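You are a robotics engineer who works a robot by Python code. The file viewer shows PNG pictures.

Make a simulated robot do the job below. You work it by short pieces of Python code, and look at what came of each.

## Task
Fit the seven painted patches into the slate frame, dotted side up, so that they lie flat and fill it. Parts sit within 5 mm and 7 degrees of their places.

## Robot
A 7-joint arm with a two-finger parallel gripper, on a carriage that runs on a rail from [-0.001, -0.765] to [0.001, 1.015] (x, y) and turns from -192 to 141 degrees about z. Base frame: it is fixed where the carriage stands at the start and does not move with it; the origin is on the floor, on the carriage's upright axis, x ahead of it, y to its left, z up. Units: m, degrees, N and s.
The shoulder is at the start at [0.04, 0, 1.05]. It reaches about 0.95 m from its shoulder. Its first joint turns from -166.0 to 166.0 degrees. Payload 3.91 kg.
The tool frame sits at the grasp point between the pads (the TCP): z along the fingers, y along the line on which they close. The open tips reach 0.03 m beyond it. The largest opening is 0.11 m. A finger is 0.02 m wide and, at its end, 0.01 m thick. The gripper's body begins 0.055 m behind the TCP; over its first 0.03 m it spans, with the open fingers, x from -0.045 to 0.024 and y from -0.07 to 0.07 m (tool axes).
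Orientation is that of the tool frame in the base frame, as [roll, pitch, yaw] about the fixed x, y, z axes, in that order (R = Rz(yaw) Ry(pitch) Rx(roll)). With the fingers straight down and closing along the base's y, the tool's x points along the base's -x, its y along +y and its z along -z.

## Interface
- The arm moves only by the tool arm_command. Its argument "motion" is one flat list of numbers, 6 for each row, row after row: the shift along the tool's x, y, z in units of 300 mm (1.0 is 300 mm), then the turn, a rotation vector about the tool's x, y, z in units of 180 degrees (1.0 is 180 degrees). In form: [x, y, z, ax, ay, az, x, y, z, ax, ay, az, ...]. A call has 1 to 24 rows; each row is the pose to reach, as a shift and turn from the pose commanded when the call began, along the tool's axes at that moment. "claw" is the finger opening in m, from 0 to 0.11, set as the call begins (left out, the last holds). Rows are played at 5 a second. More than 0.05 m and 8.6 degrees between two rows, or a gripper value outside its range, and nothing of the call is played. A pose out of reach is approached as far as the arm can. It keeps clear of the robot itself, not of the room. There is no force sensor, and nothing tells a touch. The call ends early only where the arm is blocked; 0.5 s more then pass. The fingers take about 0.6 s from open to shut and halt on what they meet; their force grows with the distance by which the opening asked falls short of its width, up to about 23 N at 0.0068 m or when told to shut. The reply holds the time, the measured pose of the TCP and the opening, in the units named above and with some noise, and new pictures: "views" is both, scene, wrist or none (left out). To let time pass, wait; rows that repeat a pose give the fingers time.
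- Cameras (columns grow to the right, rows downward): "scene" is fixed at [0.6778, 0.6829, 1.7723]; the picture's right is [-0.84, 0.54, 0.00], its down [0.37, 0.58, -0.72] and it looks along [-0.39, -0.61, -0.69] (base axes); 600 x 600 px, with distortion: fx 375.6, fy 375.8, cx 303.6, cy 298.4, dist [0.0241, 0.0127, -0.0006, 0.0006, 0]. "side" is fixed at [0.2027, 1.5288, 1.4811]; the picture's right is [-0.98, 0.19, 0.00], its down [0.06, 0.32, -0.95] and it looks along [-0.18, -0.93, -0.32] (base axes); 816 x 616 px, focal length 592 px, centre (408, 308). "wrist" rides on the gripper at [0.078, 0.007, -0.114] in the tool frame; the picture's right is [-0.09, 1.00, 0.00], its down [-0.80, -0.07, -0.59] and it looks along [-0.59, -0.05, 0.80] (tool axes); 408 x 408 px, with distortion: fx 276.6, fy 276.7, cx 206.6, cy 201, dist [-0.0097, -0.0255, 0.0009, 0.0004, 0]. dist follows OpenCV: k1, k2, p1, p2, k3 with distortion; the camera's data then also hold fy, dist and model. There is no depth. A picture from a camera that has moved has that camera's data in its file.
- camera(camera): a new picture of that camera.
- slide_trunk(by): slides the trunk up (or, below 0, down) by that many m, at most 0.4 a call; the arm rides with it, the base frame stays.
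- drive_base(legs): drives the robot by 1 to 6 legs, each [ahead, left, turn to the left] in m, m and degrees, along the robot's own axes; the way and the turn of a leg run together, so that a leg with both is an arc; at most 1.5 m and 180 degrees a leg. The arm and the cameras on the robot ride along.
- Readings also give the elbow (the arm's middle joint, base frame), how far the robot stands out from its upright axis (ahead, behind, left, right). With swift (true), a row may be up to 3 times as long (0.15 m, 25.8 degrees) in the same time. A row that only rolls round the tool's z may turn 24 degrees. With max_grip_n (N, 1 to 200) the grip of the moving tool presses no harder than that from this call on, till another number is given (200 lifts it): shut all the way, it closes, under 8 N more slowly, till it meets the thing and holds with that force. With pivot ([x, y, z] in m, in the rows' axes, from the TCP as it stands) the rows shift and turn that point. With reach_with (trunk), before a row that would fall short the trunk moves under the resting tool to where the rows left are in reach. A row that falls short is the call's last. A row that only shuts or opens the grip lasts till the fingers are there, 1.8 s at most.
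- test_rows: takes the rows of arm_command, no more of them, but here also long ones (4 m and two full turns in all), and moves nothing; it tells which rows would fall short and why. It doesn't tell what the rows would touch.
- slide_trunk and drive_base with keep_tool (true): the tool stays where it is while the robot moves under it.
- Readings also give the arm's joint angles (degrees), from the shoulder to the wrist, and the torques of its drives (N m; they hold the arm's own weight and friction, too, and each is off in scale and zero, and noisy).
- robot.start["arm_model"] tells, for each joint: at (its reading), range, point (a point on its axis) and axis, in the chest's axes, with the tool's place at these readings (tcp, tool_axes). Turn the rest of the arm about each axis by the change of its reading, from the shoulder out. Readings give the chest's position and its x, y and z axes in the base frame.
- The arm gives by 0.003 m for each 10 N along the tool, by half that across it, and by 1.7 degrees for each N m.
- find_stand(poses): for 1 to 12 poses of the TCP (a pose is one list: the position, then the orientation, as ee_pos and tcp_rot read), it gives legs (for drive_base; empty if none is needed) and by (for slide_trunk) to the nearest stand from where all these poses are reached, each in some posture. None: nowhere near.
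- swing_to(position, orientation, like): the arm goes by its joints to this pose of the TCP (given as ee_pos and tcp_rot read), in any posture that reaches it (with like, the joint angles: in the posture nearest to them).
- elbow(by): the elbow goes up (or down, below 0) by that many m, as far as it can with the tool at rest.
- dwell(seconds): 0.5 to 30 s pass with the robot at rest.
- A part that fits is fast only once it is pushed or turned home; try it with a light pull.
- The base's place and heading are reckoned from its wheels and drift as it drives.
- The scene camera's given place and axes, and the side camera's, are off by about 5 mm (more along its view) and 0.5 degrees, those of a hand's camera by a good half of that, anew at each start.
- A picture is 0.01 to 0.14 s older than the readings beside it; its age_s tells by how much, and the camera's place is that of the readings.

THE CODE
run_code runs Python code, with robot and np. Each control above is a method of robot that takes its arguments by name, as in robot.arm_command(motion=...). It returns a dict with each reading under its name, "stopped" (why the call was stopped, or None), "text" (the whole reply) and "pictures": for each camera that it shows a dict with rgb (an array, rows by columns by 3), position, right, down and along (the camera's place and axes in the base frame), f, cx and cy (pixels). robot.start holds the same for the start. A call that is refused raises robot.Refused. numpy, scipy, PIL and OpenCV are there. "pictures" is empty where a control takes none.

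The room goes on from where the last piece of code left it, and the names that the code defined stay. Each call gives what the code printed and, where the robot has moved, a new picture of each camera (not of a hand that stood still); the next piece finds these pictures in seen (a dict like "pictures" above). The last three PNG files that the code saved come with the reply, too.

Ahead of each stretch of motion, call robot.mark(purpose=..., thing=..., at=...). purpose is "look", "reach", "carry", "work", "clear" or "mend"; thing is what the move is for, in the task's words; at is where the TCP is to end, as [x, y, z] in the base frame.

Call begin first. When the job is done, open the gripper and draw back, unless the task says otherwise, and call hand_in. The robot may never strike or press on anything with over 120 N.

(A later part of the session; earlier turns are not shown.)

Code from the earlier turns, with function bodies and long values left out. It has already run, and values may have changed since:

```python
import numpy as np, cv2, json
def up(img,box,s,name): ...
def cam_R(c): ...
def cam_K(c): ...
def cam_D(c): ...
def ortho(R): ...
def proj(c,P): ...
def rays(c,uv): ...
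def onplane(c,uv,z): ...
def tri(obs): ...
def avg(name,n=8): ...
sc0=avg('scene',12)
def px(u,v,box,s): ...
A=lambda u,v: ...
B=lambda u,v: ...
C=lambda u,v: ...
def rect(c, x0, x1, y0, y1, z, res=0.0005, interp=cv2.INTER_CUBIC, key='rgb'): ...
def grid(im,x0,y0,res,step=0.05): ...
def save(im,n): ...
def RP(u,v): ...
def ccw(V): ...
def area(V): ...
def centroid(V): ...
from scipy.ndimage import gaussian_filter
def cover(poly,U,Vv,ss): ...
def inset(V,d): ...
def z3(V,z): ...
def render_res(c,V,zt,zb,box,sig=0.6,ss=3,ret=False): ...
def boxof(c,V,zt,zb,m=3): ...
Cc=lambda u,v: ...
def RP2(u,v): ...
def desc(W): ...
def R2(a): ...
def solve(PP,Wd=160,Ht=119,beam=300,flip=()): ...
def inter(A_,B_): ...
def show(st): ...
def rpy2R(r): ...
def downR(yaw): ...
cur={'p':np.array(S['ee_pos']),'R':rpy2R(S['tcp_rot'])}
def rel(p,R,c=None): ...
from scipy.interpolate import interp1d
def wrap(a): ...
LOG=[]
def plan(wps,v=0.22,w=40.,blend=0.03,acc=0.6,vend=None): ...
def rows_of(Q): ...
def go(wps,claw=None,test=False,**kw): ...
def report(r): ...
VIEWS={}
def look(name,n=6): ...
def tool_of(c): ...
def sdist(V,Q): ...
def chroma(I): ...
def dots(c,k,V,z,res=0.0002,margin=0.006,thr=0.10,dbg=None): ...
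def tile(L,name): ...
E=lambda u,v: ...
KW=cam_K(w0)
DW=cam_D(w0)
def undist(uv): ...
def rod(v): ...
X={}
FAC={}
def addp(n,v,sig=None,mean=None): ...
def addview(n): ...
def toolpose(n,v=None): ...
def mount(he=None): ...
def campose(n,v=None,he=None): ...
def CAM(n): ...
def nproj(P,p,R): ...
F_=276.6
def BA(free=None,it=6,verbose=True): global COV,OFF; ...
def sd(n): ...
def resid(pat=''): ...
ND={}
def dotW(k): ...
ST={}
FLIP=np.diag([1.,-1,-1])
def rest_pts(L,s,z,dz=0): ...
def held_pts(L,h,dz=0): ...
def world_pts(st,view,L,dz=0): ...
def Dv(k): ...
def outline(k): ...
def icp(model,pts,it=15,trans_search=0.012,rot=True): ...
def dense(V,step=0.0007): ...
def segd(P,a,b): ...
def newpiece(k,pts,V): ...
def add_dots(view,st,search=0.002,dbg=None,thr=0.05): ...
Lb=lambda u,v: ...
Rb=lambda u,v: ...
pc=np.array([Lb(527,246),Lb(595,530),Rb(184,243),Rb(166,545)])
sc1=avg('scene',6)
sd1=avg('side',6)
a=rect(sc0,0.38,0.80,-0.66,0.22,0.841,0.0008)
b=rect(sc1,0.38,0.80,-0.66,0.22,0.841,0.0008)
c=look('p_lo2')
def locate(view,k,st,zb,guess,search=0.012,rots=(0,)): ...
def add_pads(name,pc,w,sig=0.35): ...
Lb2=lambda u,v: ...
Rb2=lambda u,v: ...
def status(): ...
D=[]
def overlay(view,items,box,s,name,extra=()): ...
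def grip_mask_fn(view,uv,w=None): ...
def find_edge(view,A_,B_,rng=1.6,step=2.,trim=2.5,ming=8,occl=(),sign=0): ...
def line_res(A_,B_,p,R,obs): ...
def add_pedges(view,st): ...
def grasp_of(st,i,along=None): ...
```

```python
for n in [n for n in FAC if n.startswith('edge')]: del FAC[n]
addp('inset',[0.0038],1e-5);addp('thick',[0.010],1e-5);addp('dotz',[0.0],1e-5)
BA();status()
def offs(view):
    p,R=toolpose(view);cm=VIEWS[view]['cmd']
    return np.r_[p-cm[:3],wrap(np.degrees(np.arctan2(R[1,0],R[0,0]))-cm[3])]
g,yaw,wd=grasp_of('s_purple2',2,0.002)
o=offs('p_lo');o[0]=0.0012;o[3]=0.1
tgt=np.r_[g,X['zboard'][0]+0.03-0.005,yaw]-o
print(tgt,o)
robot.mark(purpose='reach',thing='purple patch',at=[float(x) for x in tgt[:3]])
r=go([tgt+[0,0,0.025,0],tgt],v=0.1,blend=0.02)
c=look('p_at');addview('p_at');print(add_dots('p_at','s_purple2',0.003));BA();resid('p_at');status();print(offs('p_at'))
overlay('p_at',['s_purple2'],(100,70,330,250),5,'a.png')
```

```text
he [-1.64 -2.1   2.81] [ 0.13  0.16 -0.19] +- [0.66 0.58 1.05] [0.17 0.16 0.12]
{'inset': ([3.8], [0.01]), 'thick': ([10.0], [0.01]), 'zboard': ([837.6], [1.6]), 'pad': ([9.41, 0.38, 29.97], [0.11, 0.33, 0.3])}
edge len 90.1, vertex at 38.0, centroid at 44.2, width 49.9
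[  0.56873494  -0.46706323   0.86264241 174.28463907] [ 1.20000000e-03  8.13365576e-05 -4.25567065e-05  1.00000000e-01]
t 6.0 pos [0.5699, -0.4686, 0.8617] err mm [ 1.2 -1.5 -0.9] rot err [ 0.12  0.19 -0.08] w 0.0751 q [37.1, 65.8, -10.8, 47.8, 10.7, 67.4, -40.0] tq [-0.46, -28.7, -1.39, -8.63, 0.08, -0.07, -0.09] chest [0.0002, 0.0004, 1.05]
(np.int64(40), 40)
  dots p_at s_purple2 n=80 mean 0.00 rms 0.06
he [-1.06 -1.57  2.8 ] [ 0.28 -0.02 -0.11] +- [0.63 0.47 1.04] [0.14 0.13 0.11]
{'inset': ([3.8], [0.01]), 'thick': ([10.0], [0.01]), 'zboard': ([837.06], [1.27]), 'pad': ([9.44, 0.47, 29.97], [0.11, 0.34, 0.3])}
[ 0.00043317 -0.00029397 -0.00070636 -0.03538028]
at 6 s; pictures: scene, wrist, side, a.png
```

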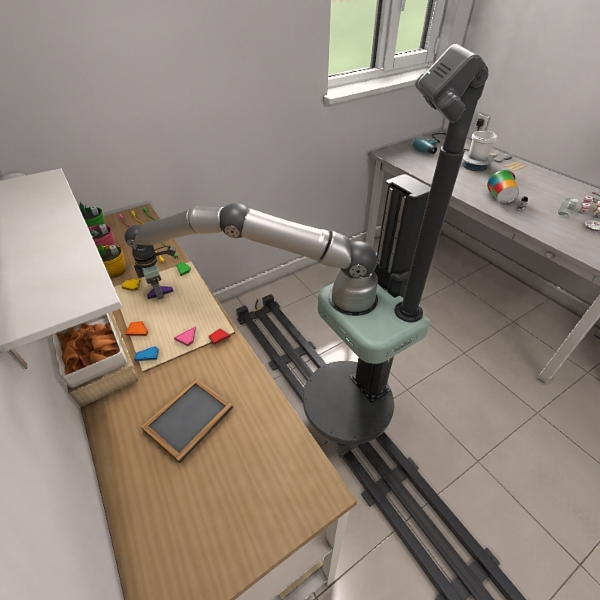

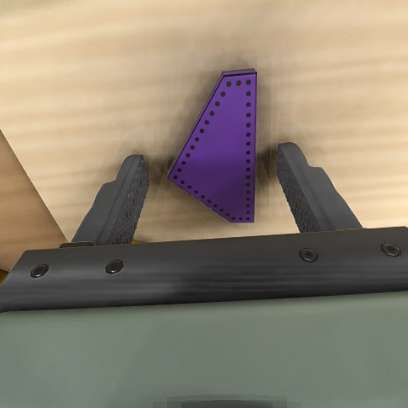

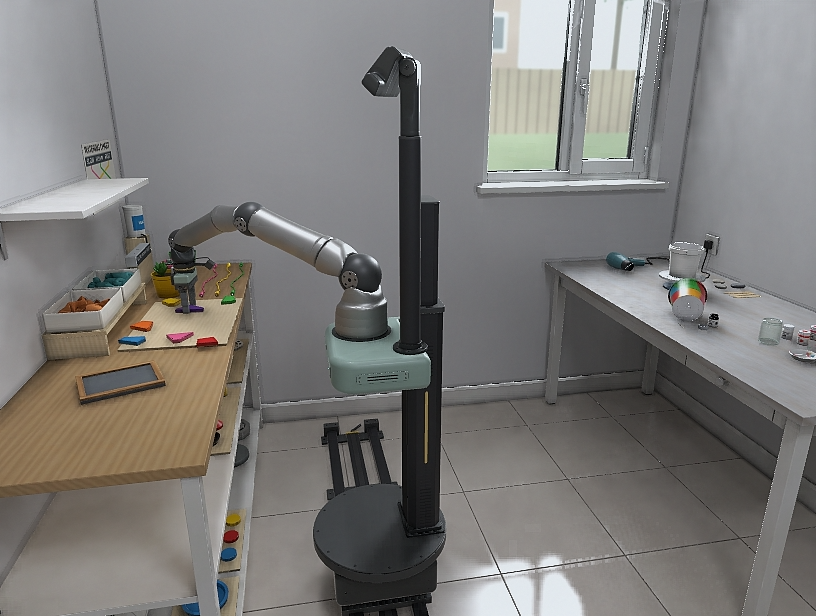

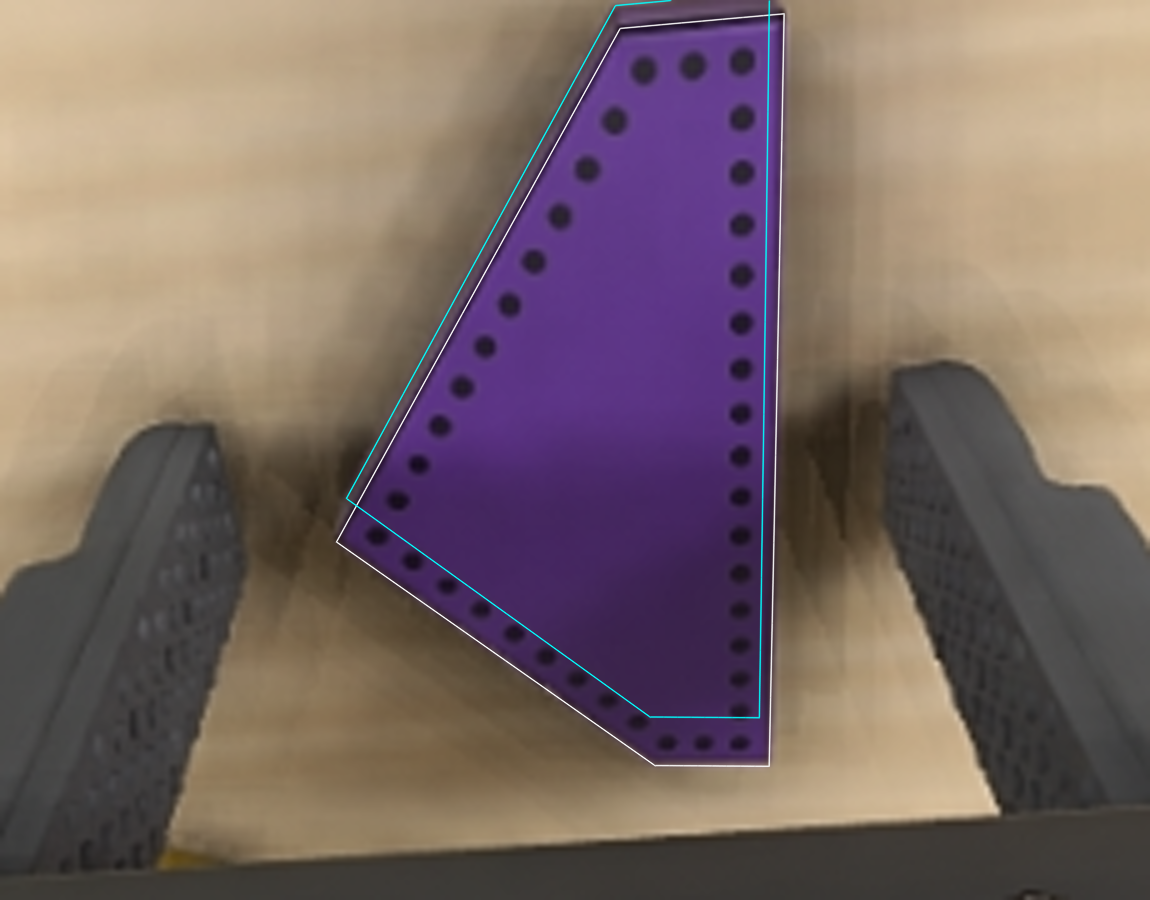

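```python
def grip(claw,force=None):
    a=dict(motion=[0.]*6,claw=claw)
    if force: a['max_grip_n']=force
    r=robot.arm_command(**a);LOG.append(r);report(r);print('stopped',r['stopped']);return r
def held_from(view,st,name):
    k=ST[st][0];p,R=toolpose(view);s=X[st]
    h=R.T@(np.array([s[0],s[1],X[ST[st][2]][0]])-p)
    M=R.T@rod([0,0,s[2]]); M2=FLIP@M
    addp(name,[*h,0,0,np.arctan2(M2[1,0],M2[0,0])],[.005,.005,.003,.05,.05,.1]);ST[name]=(k,'held',None)
def hprint(n): print(n,'mm',np.round(X[n][:3]*1000,2),'deg',np.round(np.degrees(X[n][3:]),2),'+-',np.round(sd(n)[:3]*1000,2),np.round(np.degrees(sd(n)[3:]),2))
r=grip(0.0,8)
c=look('p_grip');addview('p_grip');held_from('p_at','s_purple2','h_purple0');print(np.round(X['h_purple0'],4))
print(add_dots('p_grip','h_purple0',0.003));BA();resid('p_grip');status();hprint('h_purple0')
def pads3d(view,w=None):
    w=VIEWS[view]['read']['gripper_width'] if w is None else w
    p,R=toolpose(view);a,b,z=X['pad'];out=[]
    for sg in(-1,1):
        y=sg*(w/2+b);out.append((np.array([[a,y,z],[-a,y,z],[-a,y,0],[a,y,0]])@R.T+p,(255,255,0)))
    return out
overlay('p_grip',['h_purple0'],(140,120,300,210),8,'a.png',pads3d('p_grip'))
up(c['rgb'],(140,120,300,210),8,'b.png')
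```

```text
t 8.0 pos [0.5699, -0.4683, 0.8612] err mm [ 1.2 -1.2 -1.4] rot err [ 0.11  0.09 -0.08] w 0.0497 q [37.1, 65.8, -10.8, 47.8, 10.7, 67.3, -40.0] tq [-0.28, -28.33, -1.82, -8.38, 0.05, -0.04, -0.01] chest [0.0001, 0.0005, 1.05]
stopped None
[ 1.9000e-03  6.5000e-03  2.4900e-02  0.0000e+00  0.0000e+00 -3.1142e+00]
(np.int64(40), 40)
  dots p_grip h_purple0 n=80 mean 0.00 rms 0.06
he [-1.15 -1.63  2.81] [ 0.26  0.   -0.11] +- [0.6  0.47 0.99] [0.14 0.12 0.11]
{'inset': ([3.8], [0.01]), 'thick': ([10.0], [0.01]), 'zboard': ([836.94], [1.18]), 'pad': ([9.44, 0.46, 29.98], [0.11, 0.32, 0.3])}
h_purple0 mm [ 1.87  7.   24.49] deg [ 0.0000e+00 -1.2000e-01 -1.7841e+02] +- [1.38 1.28 1.07] [0.21 0.18 1.66]
at 8 s; pictures: scene, wrist, side, a.png, b.png
```

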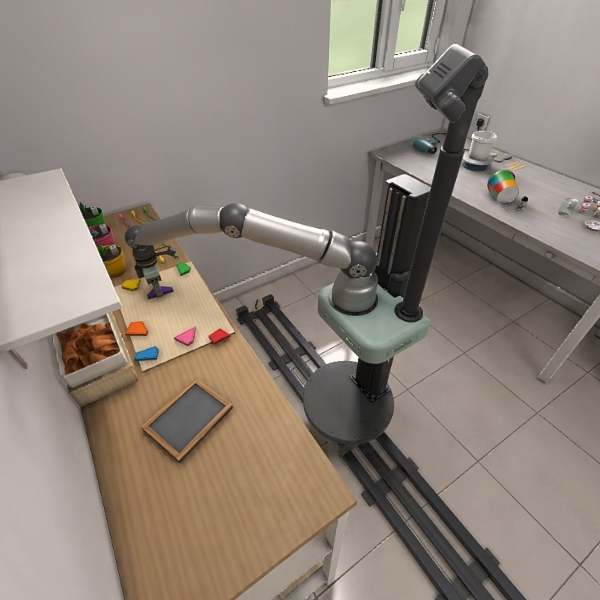

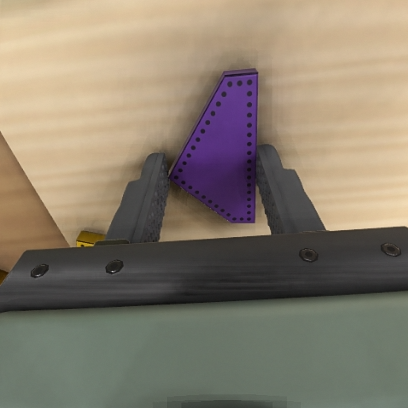

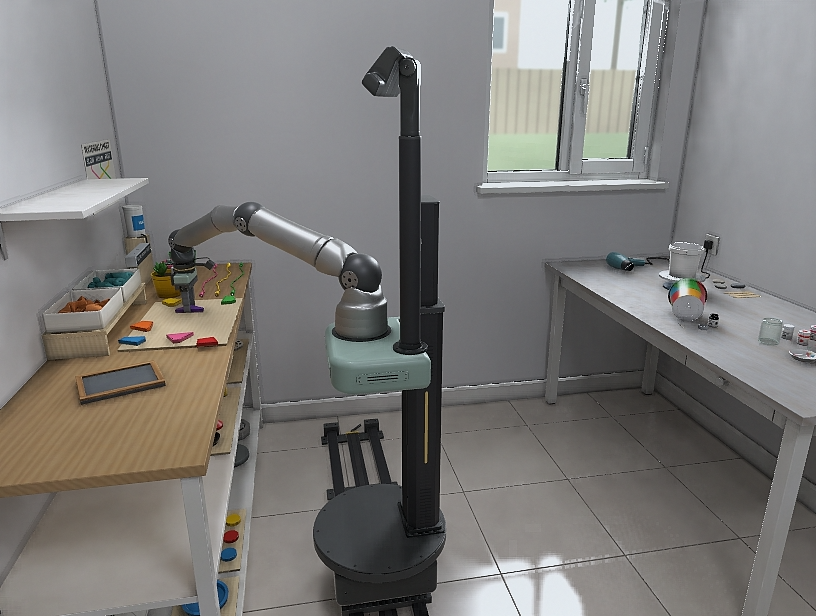

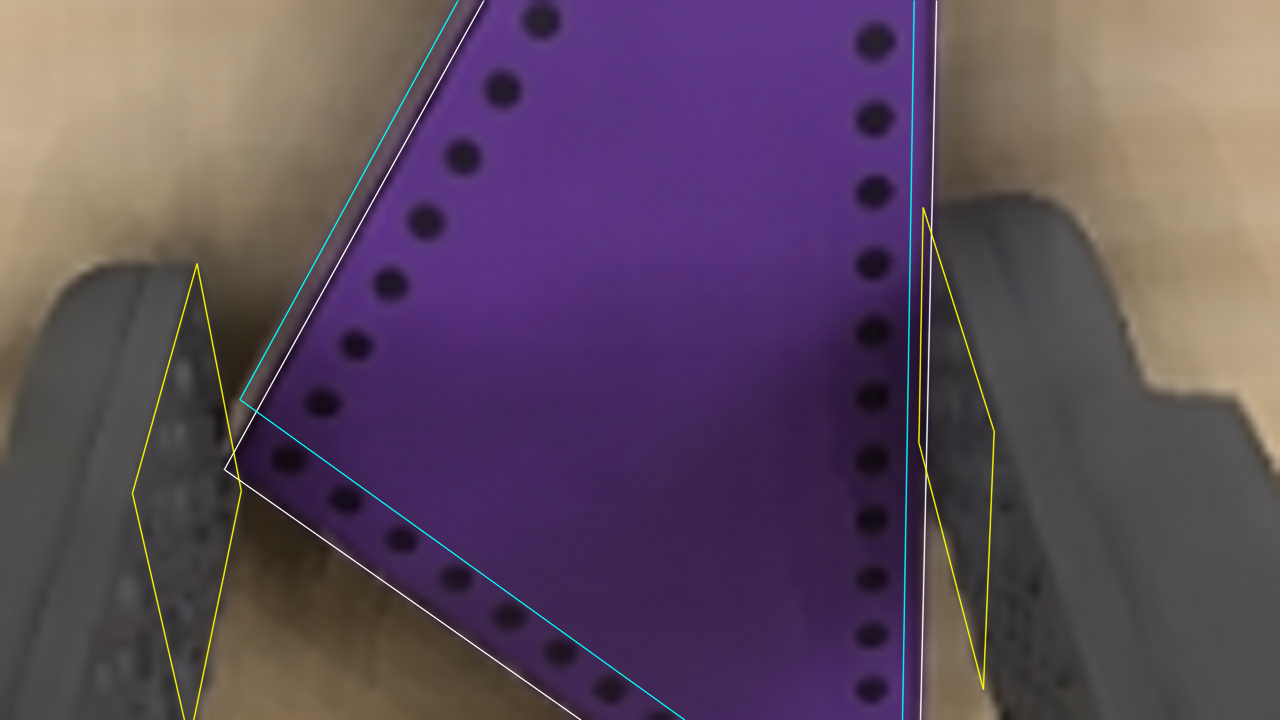

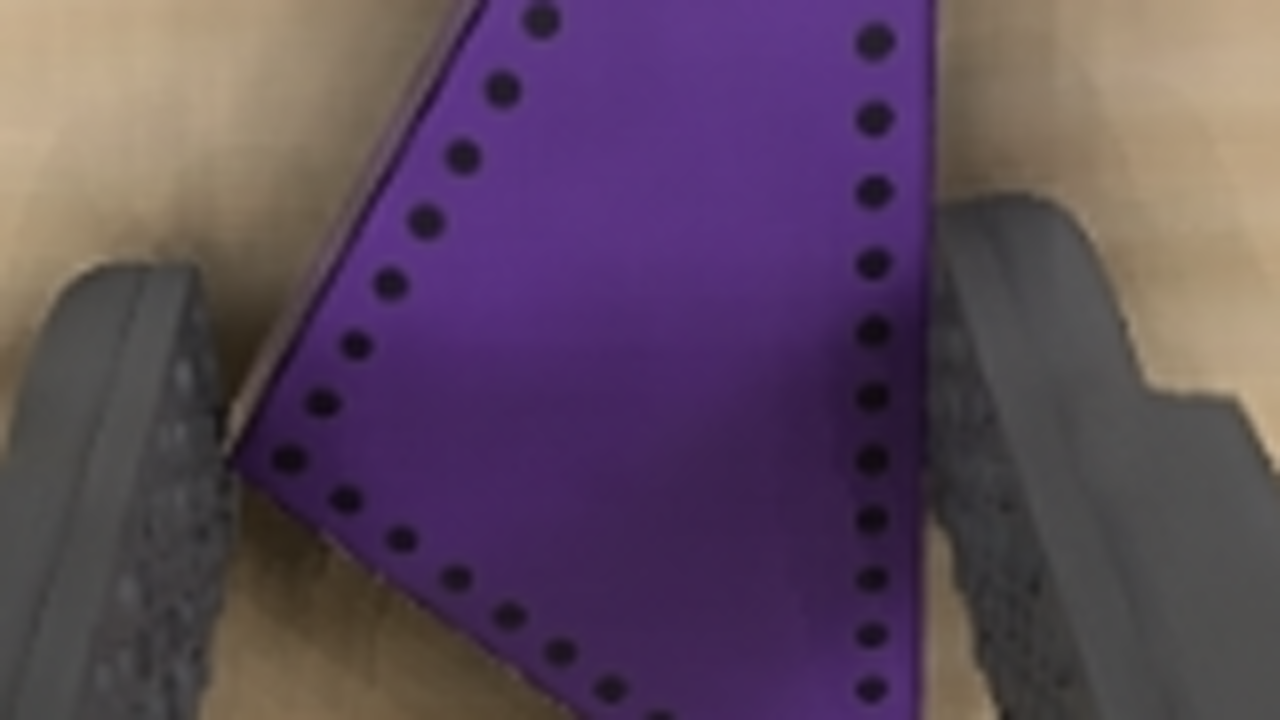

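```python
robot.mark(purpose='carry',thing='purple patch',at=[0.617,0.100,0.868])
p=np.r_[cur['p'],cur['yaw']]
r=go([p+[0,0,0.085,0],(0.615,-0.03,0.95,198),(0.622,0.052,0.935,201)],blend=0.05)
c=look('f_hi');addview('f_hi')
addp('h_purple1',X['h_purple0'],[.005,.005,.003,.05,.05,.1]);ST['h_purple1']=('purple','held',None)
print(add_dots('f_hi','h_purple1',0.003));BA();resid('f_hi');hprint('h_purple0');hprint('h_purple1')
up(c['rgb'],(40,0,408,260),4,'a.png')
save(grid(rect(CAM('f_hi'),0.53,0.79,-0.04,0.20,0.836,0.00025),0.53,-0.04,0.00025),'b.png')
```

```text
t 11.7 pos [0.6212, 0.053, 0.9342] err mm [-0.8  1.  -0.8] rot err [-0.22  0.02 -0.2 ] w 0.0496 q [-7.7, 39.4, -3.6, 86.5, 2.7, 54.3, -17.5] tq [0.55, -22.5, -0.71, -8.11, 0.19, -0.16, -0.07] chest [0.0001, 0.0006, 1.0496]
(np.int64(40), 40)
  dots f_hi h_purple1 n=80 mean 0.00 rms 0.05
h_purple0 mm [ 1.86  6.99 24.5 ] deg [ 3.0000e-02 -1.4000e-01 -1.7841e+02] +- [1.32 1.24 1.01] [0.21 0.18 1.6 ]
h_purple1 mm [ 1.84  6.98 24.53] deg [ 2.0000e-02 -1.5000e-01 -1.7841e+02] +- [1.32 1.24 1.01] [0.21 0.18 1.6 ]
at 12 s; pictures: scene, wrist, side, a.png, b.png
```

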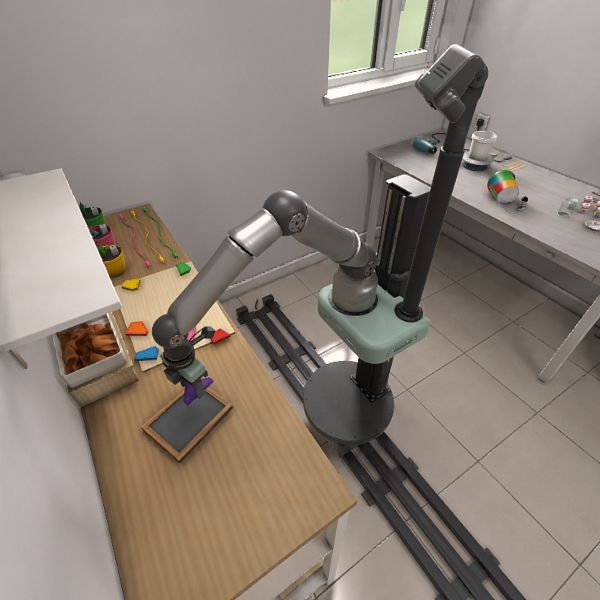

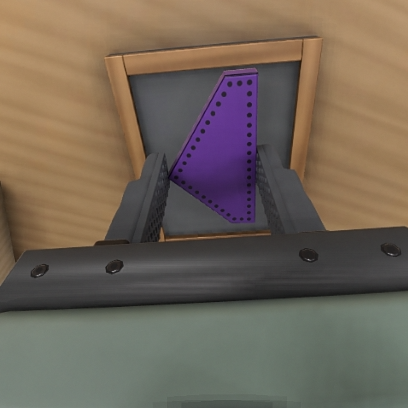

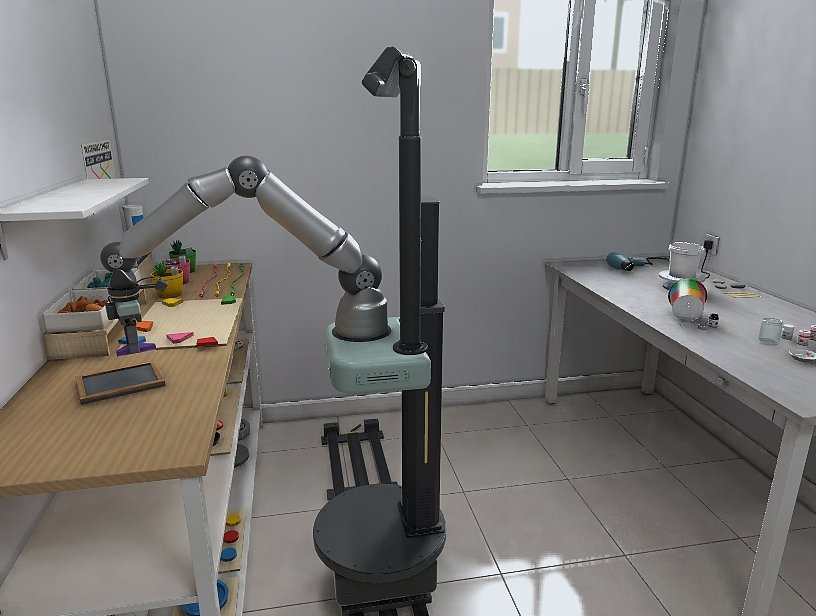

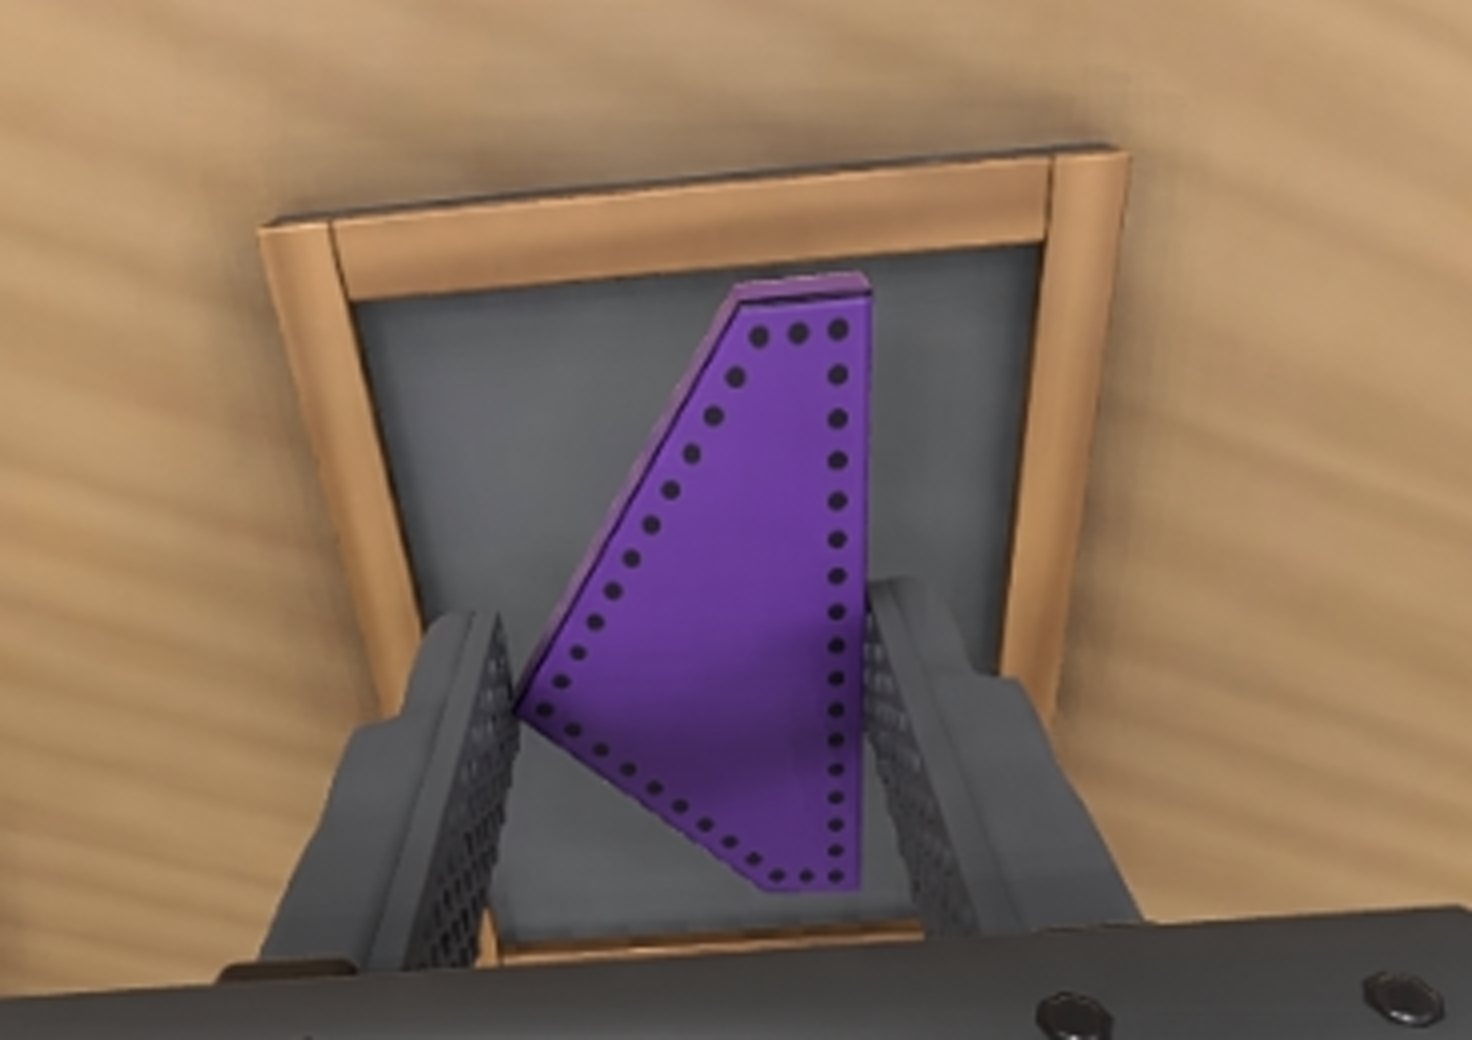

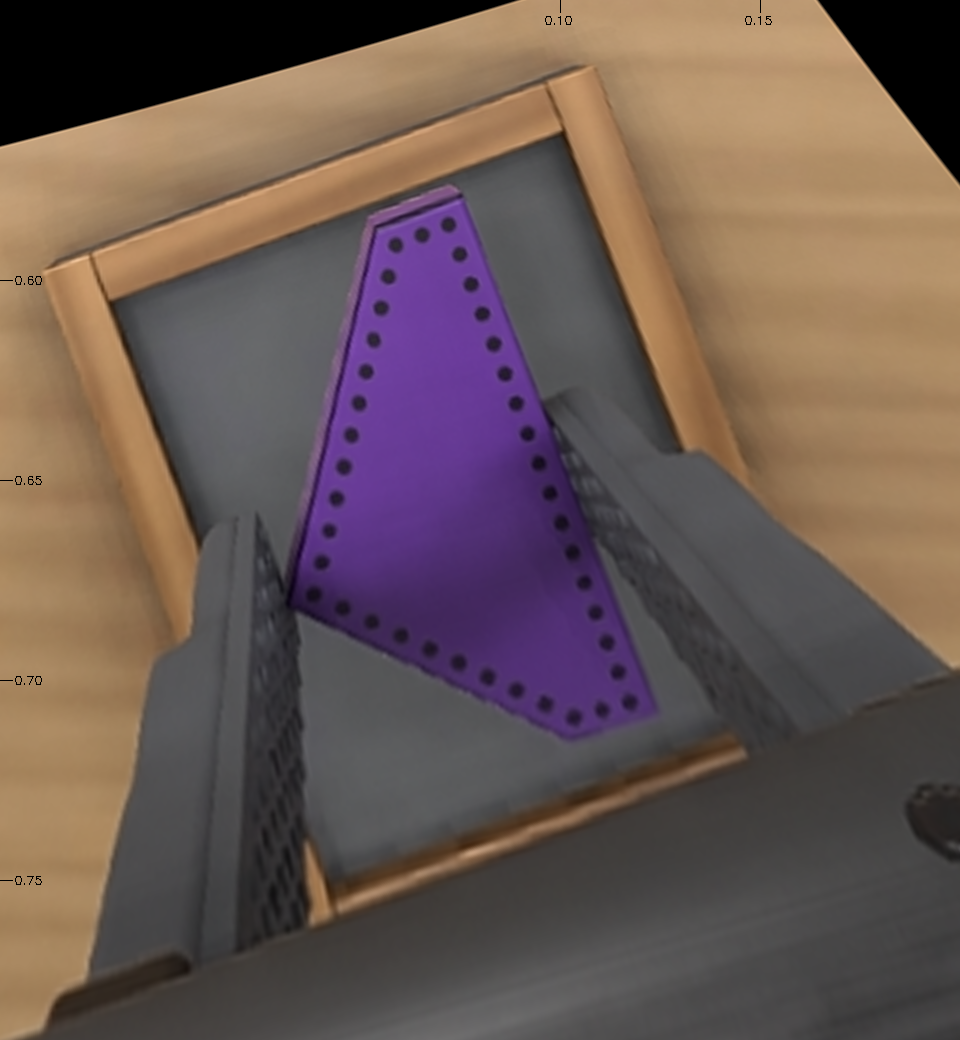

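```python
addp('frame',[0.6608,0.0725,np.radians(20.2)],[.01,.01,.1]);addp('fdim',[0.163,0.121],0.005);addp('zrim',[0.836],0.003);addp('rim',[0.012,0.004],[0.002,0.001])
FR='frame'
def fcorners(fr,dim,z,grow=0):
    a=dim[0]/2+grow;b=dim[1]/2+grow
    return z3(np.array([[-a,-b],[a,-b],[a,b],[-a,b]])@R2(fr[2]).T+fr[:2],z)
def frame3d(dz=0,grow=0): return fcorners(X[FR],X['fdim'],X['zrim'][0]+dz,grow)
from scipy.spatial import ConvexHull
def sil(view,st):
    k=ST[st][0];c=CAM(view);a=np.r_[proj(c,world_pts(st,view,outline(k))),proj(c,world_pts(st,view,outline(k),-0.010))];return ccw(a[ConvexHull(a).vertices])
def add_frame(view,sts,rng=1.6,dbg=None):
    for n in [n for n in FAC if n.startswith('rim '+view+' ')]: del FAC[n]
    oc=[sil(view,s) for s in sts];Fc=frame3d();c=CAM(view)
    for i in range(4):
        uv=find_edge(view,Fc[i],Fc[(i+1)%4],rng=rng,occl=oc,sign=1,ming=15,trim=4)
        if dbg is not None: dbg.append(uv)
        if len(uv)<4: continue
        obs=undist(uv)
        def f(he,v,fr,dim,z,i=i,obs=obs):
            P=fcorners(fr,dim,z[0]);return line_res(P[i],P[(i+1)%4],*campose(view,v,he),obs)
        FAC['rim %s %d'%(view,i)]=(['he','v_'+view,FR,'fdim','zrim'],f,0.12*np.sqrt(len(obs)))
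def fprint(): print(FR,np.round(X[FR][:2]*1000,2),round(np.degrees(X[FR][2]),2),'dim',np.round(X['fdim']*1000,2),'+-',np.round(sd('fdim')*1000,2),'zrim',np.round(X['zrim']*1000,2),np.round(sd('zrim')*1000,2))
add_frame('f_hi',['h_purple1'],3);BA();dbg=[];add_frame('f_hi',['h_purple1'],1.6,dbg);BA();resid('rim');fprint();status()
overlay('f_hi',['h_purple1'],(90,20,340,250),5,'a.png',[(frame3d(),(255,255,255)),(frame3d(-0.004),(0,255,255)),(frame3d(0,0.012),(255,255,255))])
# rim height against the patches' tops, from the fixed cameras
def edge_static(c,A_,B_,rng=1.5,sign=1):
    t=np.linspace(.1,.9,30);P=A_+t[:,None]*(B_-A_);uv=proj(c,P);tg=uv[-1]-uv[0];tg/=np.linalg.norm(tg);nr=np.array([-tg[1],tg[0]])
    s=np.arange(-6,6.01,.1);Q=uv[:,None]+s[None,:,None]*nr
    return s,cv2.remap(c['f32'],Q[...,0].astype(np.float32),Q[...,1].astype(np.float32),cv2.INTER_CUBIC).mean(0)
c=CAM('f_hi');Fc=frame3d();s,pr=edge_static(c,Fc[1]*0.9+Fc[2]*0.1,Fc[1]*0.2+Fc[2]*0.8);print(np.c_[s,pr][::5].round(1).tolist())
print(np.linalg.norm(proj(c,(Fc[1]+Fc[2])/2)-proj(c,(Fc[1]+Fc[2])/2-[0,0,.004])))
```

```text
rim f_hi 0 n=29 mean 0.00 rms 0.08
  rim f_hi 2 n=36 mean -0.00 rms 0.13
  rim f_hi 3 n=87 mean -0.00 rms 0.12
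frame [660.16  72.38] 20.59 dim [163.08 122.23] +- [4.85 1.74] zrim [836.25] [2.83]
he [-1.21 -1.7   2.79] [ 0.24  0.02 -0.12] +- [0.57 0.46 0.94] [0.14 0.12 0.11]
{'inset': ([3.8], [0.01]), 'thick': ([10.0], [0.01]), 'zboard': ([836.89], [1.11]), 'pad': ([9.43, 0.45, 29.98], [0.1, 0.3, 0.3]), 'zrim': ([836.25], [2.83]), 'rim': ([12.0, 4.0], [2.0, 1.0])}
[[-6.0, 75.3, 69.2, 64.9], [-5.5, 74.8, 64.9, 57.1], [-5.0, 73.3, 59.1, 47.4], [-4.5, 72.5, 54.4, 39.3], [-4.0, 72.7, 51.3, 33.3], [-3.5, 73.4, 49.2, 29.0], [-3.0, 79.2, 52.3, 30.2], [-2.5, 97.5, 68.2, 44.1], [-2.0, 125.9, 94.5, 68.9], [-1.5, 145.3, 112.9, 86.8], [-1.0, 142.3, 111.0, 86.0], [-0.5, 122.7, 94.7, 72.6], [-0.0, 98.4, 75.4, 57.7], [0.5, 77.5, 60.2, 47.4], [1.0, 65.5, 53.3, 44.8], [1.5, 62.4, 54.2, 48.7], [2.0, 62.7, 57.0, 53.4], [2.5, 63.1, 58.7, 56.0], [3.0, 63.2, 59.3, 57.1], [3.5, 63.3, 59.6, 57.5], [4.0, 63.5, 59.9, 57.8], [4.5, 63.8, 60.3, 58.1], [5.0, 64.1, 60.7, 58.4], [5.5, 64.3, 61.0, 58.7], [6.0, 64.5, 61.3, 59.0]]
2.666555588467288
at 12 s; pictures: a.png
```

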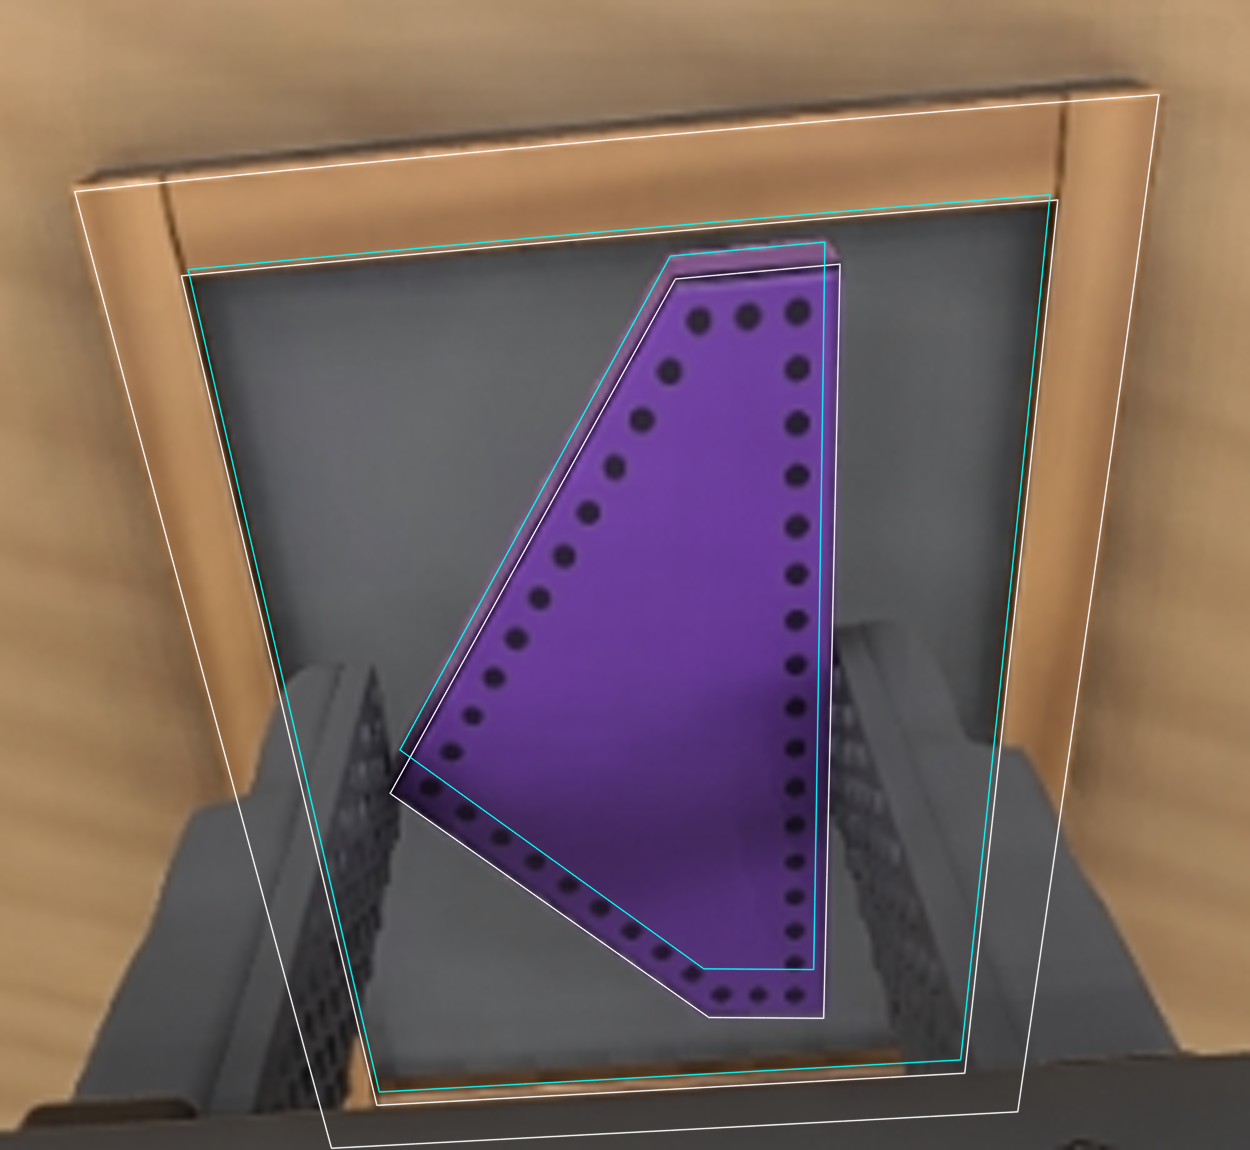

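```python
X['fdim'][0]=0.160;X['frame'][:2]-=0.0015*np.array([np.cos(X['frame'][2]),np.sin(X['frame'][2])])
import inspect
_gm=grip_mask_fn
def grip_mask_fn(view,uv,w=None):
    return _gm(view,uv-[0,2.5],w)&_gm(view,uv,w)
add_frame('f_hi',['h_purple1'],1.6);BA();resid('rim');fprint()
def to_frame(P): return (np.array(P)[...,:2]-X[FR][:2])@R2(X[FR][2])
def corner_pose(k,i,side,su,sv,g=0.0007,g2=None):
    """edge i along the frame side (0:-v,1:+u,2:+v,3:-u), pushed into the corner (su,sv); pose in frame coordinates"""
    O=outline(k);e=O[(i+1)%len(O)]-O[i];th=side*np.pi/2-np.arctan2(e[1],e[0]);Q=O@R2(th).T;L,W=X['fdim']
    g2=g if g2 is None else g2
    tu=su*(L/2-g-(su*Q[:,0]).max());tv=sv*(W/2-g2-(sv*Q[:,1]).max())
    return np.array([tu,tv,th])
def tool_for(hs,pose,ztop):
    """tool pose that puts the held patch at this pose (frame coordinates) with its top at ztop"""
    h=X[hs];pw=R2(X[FR][2])@pose[:2]+X[FR][:2];thw=pose[2]+X[FR][2]
    yaw=thw-h[5];R=downR(np.degrees(yaw)).as_matrix()
    p=np.array([*pw,ztop])-R@h[:3]
    return np.r_[p,cur['yaw']+wrap(np.degrees(yaw)-cur['yaw'])]
pose=corner_pose('purple',2,2,-1,1,0.0012)
tg=tool_for('h_purple1',pose,X['zrim'][0]+0.016);o=offs('f_hi');print(tg,o)
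r=go([tg-o+[0,0,0.03,0],tg-o],v=0.12,blend=0.025)
c=look('p_f1');addview('p_f1');print(add_dots('p_f1','h_purple1'))
add_frame('p_f1',['h_purple1'],3.5);BA();add_frame('p_f1',['h_purple1'],1.6);BA();resid('rim');resid('p_f1');fprint();status();print(offs('p_f1'))
def where(view,st):
    k=ST[st][0];P=world_pts(st,view,outline(k));Q=to_frame(P);L,W=X['fdim']
    print(st,'gaps to rim mm: -u %.2f +u %.2f -v %.2f +v %.2f'%tuple(1000*np.array([Q[:,0].min()+L/2,L/2-Q[:,0].max(),Q[:,1].min()+W/2,W/2-Q[:,1].max()])),'top over rim',np.round((P[:,2]-X['zrim'][0])*1000,1));print(np.round(Q*1000,1).tolist())
    return Q
where('p_f1','h_purple1')
overlay('p_f1',['h_purple1'],(30,20,330,250),4,'a.png',[(frame3d(),(255,255,255))])
```

```text
rim f_hi 0 n=30 mean 0.00 rms 0.09
  rim f_hi 2 n=37 mean 0.00 rms 0.12
  rim f_hi 3 n=87 mean -0.00 rms 0.11
frame [660.16  72.38] 20.58 dim [163.08 122.24] +- [4.85 1.74] zrim [836.25] [2.83]
[6.17791404e-01 9.36921925e-02 8.76807192e-01 2.00663413e+02] [-0.00049098  0.00145646 -0.00047885 -0.18065073]
t 13.4 pos [0.6193, 0.0924, 0.878] err mm [1.  0.2 0.7] rot err [-0.13  0.06 -0.04] w 0.0496 q [-11.1, 44.5, -3.0, 87.5, 2.7, 48.2, -13.7] tq [0.02, -23.46, -0.67, -7.21, 0.07, -0.15, -0.08] chest [0.0001, 0.0004, 1.0496]
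(np.int64(40), 40)
  rim f_hi 0 n=30 mean 0.01 rms 0.09
  rim f_hi 2 n=37 mean -0.00 rms 0.12
  rim f_hi 3 n=87 mean 0.01 rms 0.11
  rim p_f1 0 n=67 mean 0.01 rms 0.23
  rim p_f1 3 n=116 mean -0.00 rms 0.31
  dots p_f1 h_purple1 n=80 mean -0.00 rms 0.05
  rim p_f1 0 n=67 mean 0.01 rms 0.23
  rim p_f1 3 n=116 mean -0.00 rms 0.31
frame [660.32  72.69] 20.64 dim [163.05 123.49] +- [4.85 1.01] zrim [834.31] [1.7]
he [-1.31 -1.86  2.43] [ 0.19  0.11 -0.13] +- [0.55 0.46 0.91] [0.14 0.11 0.11]
{'inset': ([3.8], [0.01]), 'thick': ([10.0], [0.01]), 'zboard': ([836.96], [1.09]), 'pad': ([9.43, 0.52, 29.97], [0.1, 0.3, 0.3]), 'zrim': ([834.31], [1.7]), 'rim': ([12.0, 4.0], [2.0, 1.0])}
[ 0.00068788 -0.00017407  0.00045243 -0.06311612]
h_purple1 gaps to rim mm: -u 1.36 +u 71.09 -v 69.35 +v 3.96 top over rim [19.1 19.1 19.  18.9 19. ]
[[-27.7, 7.6], [9.1, 43.0], [10.4, 57.8], [-80.2, 57.7], [-80.1, 42.7]]
at 13 s; pictures: scene, wrist, side, a.png
```

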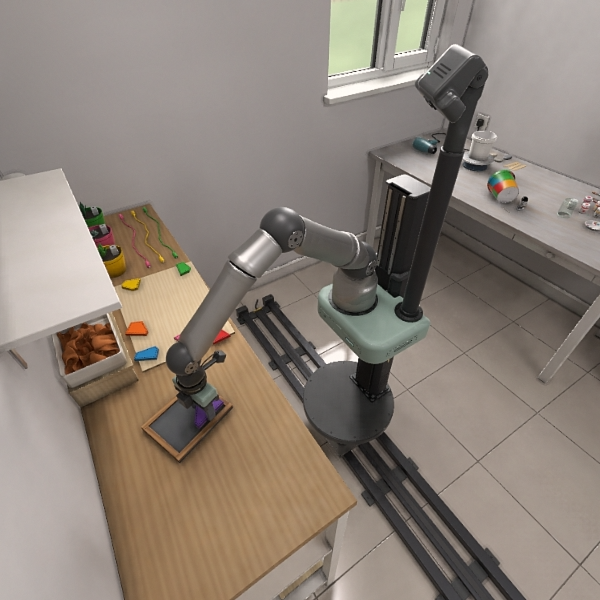

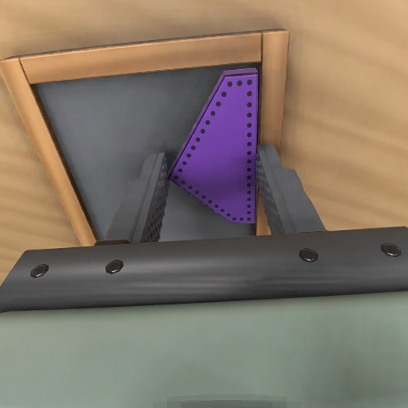

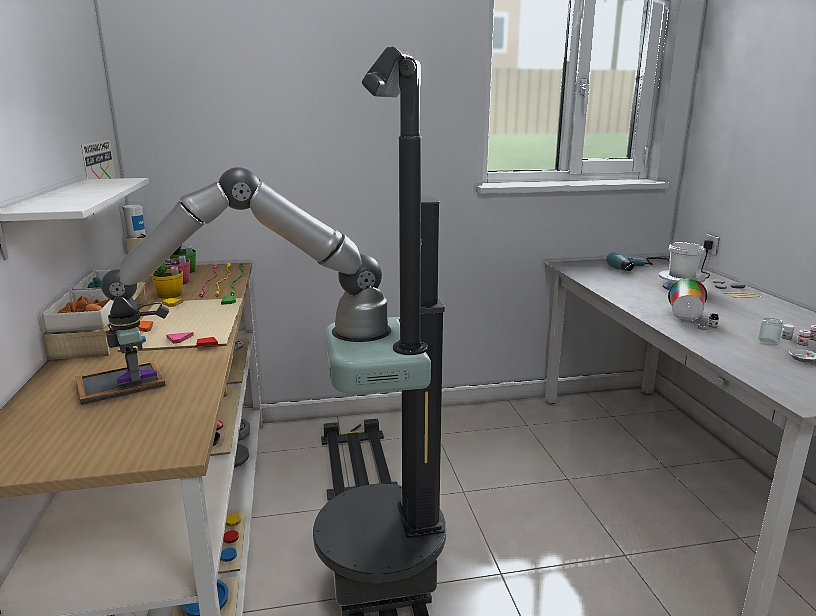

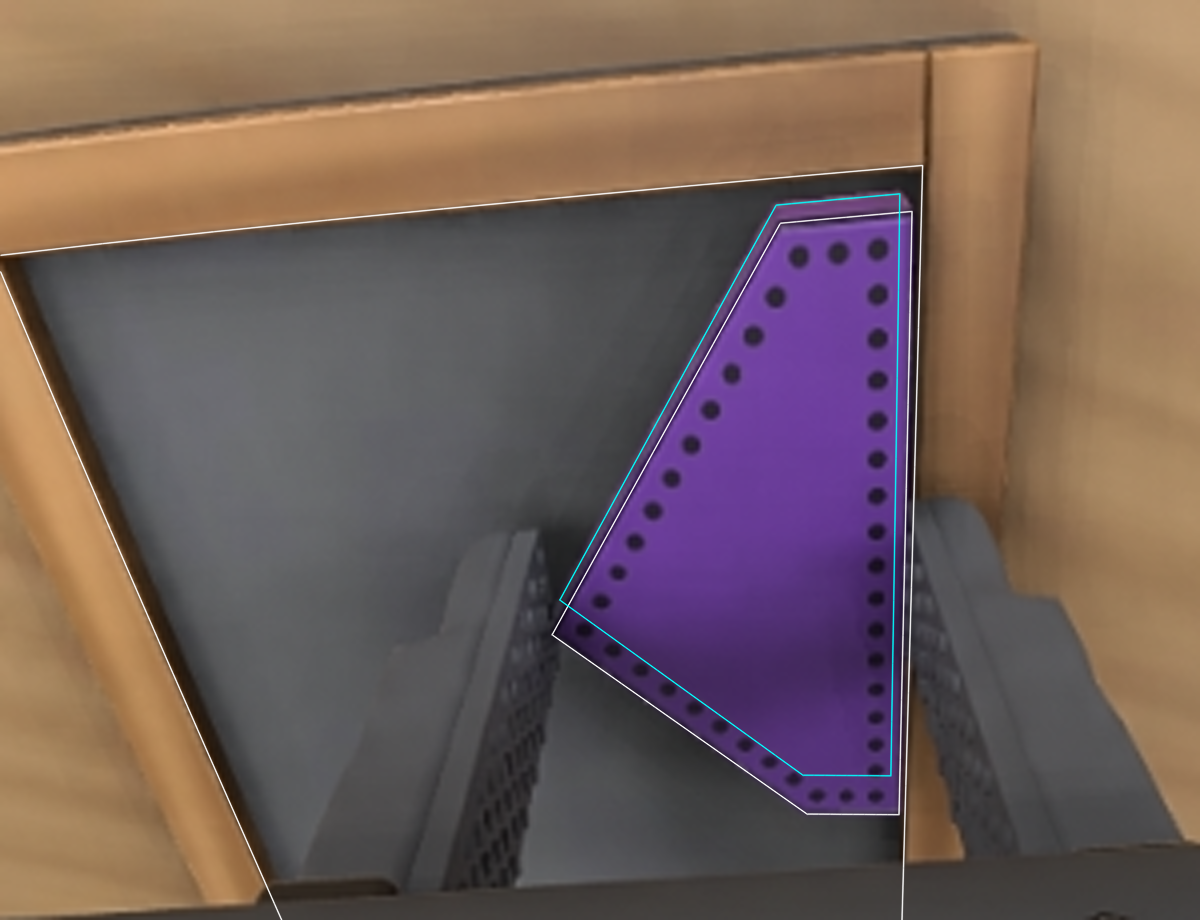

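```python
def grip_mask_fn(view,uv,w=None):
    w=VIEWS[view]['read']['gripper_width'] if w is None else w
    t,Rc=mount();bad=uv[:,1]>(250.5-uv[:,0]*(250.5-226)/408-3.5)
    for sg in(-1,1):
        for ys in (((0,.030),(.010,.030),(.011,.0),(0,.0)),((0,.012),(.018,.012),(0,-.05),(.02,-.05))):
            P=np.array([[a,sg*(w/2+b),z] for a in(-.0105,.0105) for b,z in ys])
            q=cv2.projectPoints(((P-t)@Rc).reshape(-1,1,3),np.zeros(3),np.zeros(3),KW,DW)[0].reshape(-1,2)
            bad|=sdist(ccw(q[ConvexHull(q).vertices]),uv)<3
    return bad|(uv.min(1)<4)|(uv.max(1)>403)
def find_edge(view,A_,B_,rng=1.6,step=2.,trim=2.5,ming=8,occl=(),sign=0,om=1.8,line=False):
    c=CAM(view);n=160
    t=np.linspace(0,1,n);P=A_+t[:,None]*(B_-A_);q=(P-c['position'])@cam_R(c); good=(q[:,2]>0.02)&(np.hypot(q[:,0],q[:,1])<1.1*q[:,2])
    if good.sum()<3: return np.zeros((0,2))
    P=P[good];uv=proj(c,P);sl=np.r_[0,np.cumsum(np.linalg.norm(np.diff(uv,axis=0),axis=1))]
    if sl[-1]<2*trim+2: return np.zeros((0,2))
    P=interp1d(sl,P,axis=0)(np.arange(trim,sl[-1]-trim,step));uv=proj(c,P);tg=proj(c,P+(B_-A_)*1e-3)-uv
    tg/=np.linalg.norm(tg,axis=1)[:,None];nr=np.c_[-tg[:,1],tg[:,0]]
    ok=~grip_mask_fn(view,uv)
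    for poly in occl: ok&=sdist(poly,uv)>om-0.5
    uv=uv[ok];nr=nr[ok];tg=tg[ok]
    if not len(uv): return uv
    s=np.arange(-rng-1,rng+1.001,.1);I=c['f32'];prof=0
    for o in(-.7,0,.7):
        Q=uv[:,None]+o*tg[:,None]+s[None,:,None]*nr[:,None]
        prof=prof+cv2.remap(I,Q[...,0].astype(np.float32),Q[...,1].astype(np.float32),cv2.INTER_CUBIC)/3
    if line: g=((prof[:,20:]+prof[:,:-20])/2-prof[:,10:-10]).sum(2)
    else:
        gv=prof[:,15:-5]-prof[:,5:-15];g=np.linalg.norm(gv,axis=2)
        if sign: g=g*(np.sign(gv.sum(2))==sign)
    g=gaussian_filter(g,(0,1.5),mode='nearest');j=g.argmax(1);sm=s[10:-10]
    ok=(j>0)&(j<g.shape[1]-1)&(g.max(1)>ming);out=uv+sm[j][:,None]*nr
    for poly in occl: ok&=sdist(poly,out)>om
    return out[ok]
addp('bev',[0.0002,0.0003],0.0004)   # apparent edge offset: (non-facing wall, extra for a facing wall)
def add_frame(view,sts,rng=1.6,dbg=None):
    for n in [n for n in FAC if n.startswith('rim '+view+' ')]: del FAC[n]
    oc=[sil(view,s) for s in sts];Fc=frame3d();c=CAM(view);fr_=FR
    for i in range(4):
        e=Fc[(i+1)%4]-Fc[i];nin=np.array([-e[1],e[0],0])/np.linalg.norm(e);d=c['position']-Fc[i];fac=float(np.clip(nin@d/d[2]/0.15,0,1))
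        Fg=frame3d(0,X['bev'][0]+fac*X['bev'][1])
        uv=find_edge(view,Fg[i],Fg[(i+1)%4],rng=rng,occl=oc,sign=1,ming=12,trim=4)
        if dbg is not None: dbg.append(uv)
        if len(uv)<4: continue
        obs=undist(uv)
        def f(he,v,fr,dim,z,bev,i=i,obs=obs,fac=fac):
            P=fcorners(fr,dim,z[0],bev[0]+fac*bev[1]);return line_res(P[i],P[(i+1)%4],*campose(view,v,he),obs)
        FAC['rim %s %d'%(view,i)]=(['he','v_'+view,fr_,'fdim','zrim','bev'],f,0.15*np.sqrt(len(obs)))
    for j,(i0,i1) in enumerate(((0,1),(1,0),(2,3),(3,2))):
        e=Fc[i0]-Fc[i1];e/=np.linalg.norm(e)
        uv=find_edge(view,Fc[i0]+e*.002,Fc[i0]+e*.0115,rng=rng+.5,step=1,trim=0.1,occl=oc,ming=15,line=True)
        if dbg is not None: dbg.append(uv)
        if len(uv)<4: continue
        obs=undist(uv)
        def f(he,v,fr,dim,z,i0=i0,i1=i1,obs=obs):
            P=fcorners(fr,dim,z[0]-0.0003);return line_res(P[i0],P[i1],*campose(view,v,he),obs)
        FAC['rim %s seam%d'%(view,j)]=(['he','v_'+view,fr_,'fdim','zrim'],f,0.25*np.sqrt(len(obs)))
X['fdim'][0]=0.1605;X['frame'][:2]-=0.00128*np.array([np.cos(X['frame'][2]),np.sin(X['frame'][2])])
for it in range(2):
    for v in('f_hi','p_f1'): add_frame(v,['h_purple1'],2.0)
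    BA()
resid('rim');fprint();status();print(X['bev'],offs('p_f1'));where('p_f1','h_purple1')
bl,f,_=FAC['rim p_f1 3'];print(np.round(f(*[X[b] for b in bl])[::3],2))
overlay('p_f1',['h_purple1'],(200,25,300,125),10,'a.png',[(frame3d(),(255,255,255))])
overlay('f_hi',['h_purple1'],(140,200,290,255),9,'b.png',[(frame3d(),(255,255,255)),(frame3d(-.005),(0,255,255))])
overlay('p_f1',['h_purple1'],(0,50,110,200),7,'c.png',[(frame3d(),(255,255,255)),(frame3d(-.005),(0,255,255))])
```

```text
rim f_hi 0 n=39 mean -0.02 rms 0.09
  rim f_hi 2 n=45 mean -0.11 rms 0.16
  rim f_hi 3 n=84 mean 0.00 rms 0.12
  rim f_hi seam0 n=15 mean 0.01 rms 0.09
  rim f_hi seam3 n=16 mean -0.11 rms 0.26
  rim p_f1 0 n=78 mean -0.03 rms 0.25
  rim p_f1 2 n=37 mean 0.11 rms 0.34
  rim p_f1 3 n=114 mean -0.00 rms 0.33
  rim p_f1 seam0 n=21 mean 0.16 rms 0.18
  rim p_f1 seam3 n=22 mean 0.20 rms 0.23
frame [660.13  73.11] 20.63 dim [163.05 122.58] +- [4.85 0.97] zrim [835.38] [1.58]
he [-1.17 -2.13  2.62] [ 0.1   0.04 -0.16] +- [0.55 0.43 0.91] [0.13 0.1  0.1 ]
{'inset': ([3.8], [0.01]), 'thick': ([10.0], [0.01]), 'zboard': ([836.96], [1.09]), 'pad': ([9.43, 0.49, 29.97], [0.1, 0.3, 0.3]), 'zrim': ([835.38], [1.58]), 'rim': ([12.0, 4.0], [2.0, 1.0])}
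[6.94921242e-05 1.68827479e-04] [ 0.00086625 -0.00044552  0.00018113 -0.05845011]
h_purple1 gaps to rim mm: -u 1.47 +u 70.96 -v 68.10 +v 4.29 top over rim [17.7 17.7 17.7 17.5 17.6]
[[-27.6, 6.8], [9.2, 42.2], [10.6, 57.0], [-80.1, 56.8], [-80.0, 41.9]]
[ 0.33  0.12  0.02  0.53  0.63  0.12  0.63  0.22  0.22  0.32 -0.09 -0.19
  0.21  0.01 -0.81  0.31 -0.1   0.62  0.11 -0.3   0.31 -0.1  -0.1   0.
 -0.2  -0.41 -0.   -0.31  0.1  -0.11 -0.52 -0.73 -0.32 -0.52  0.09 -0.01
 -0.11 -0.22]
at 13 s; pictures: a.png, b.png, c.png
```

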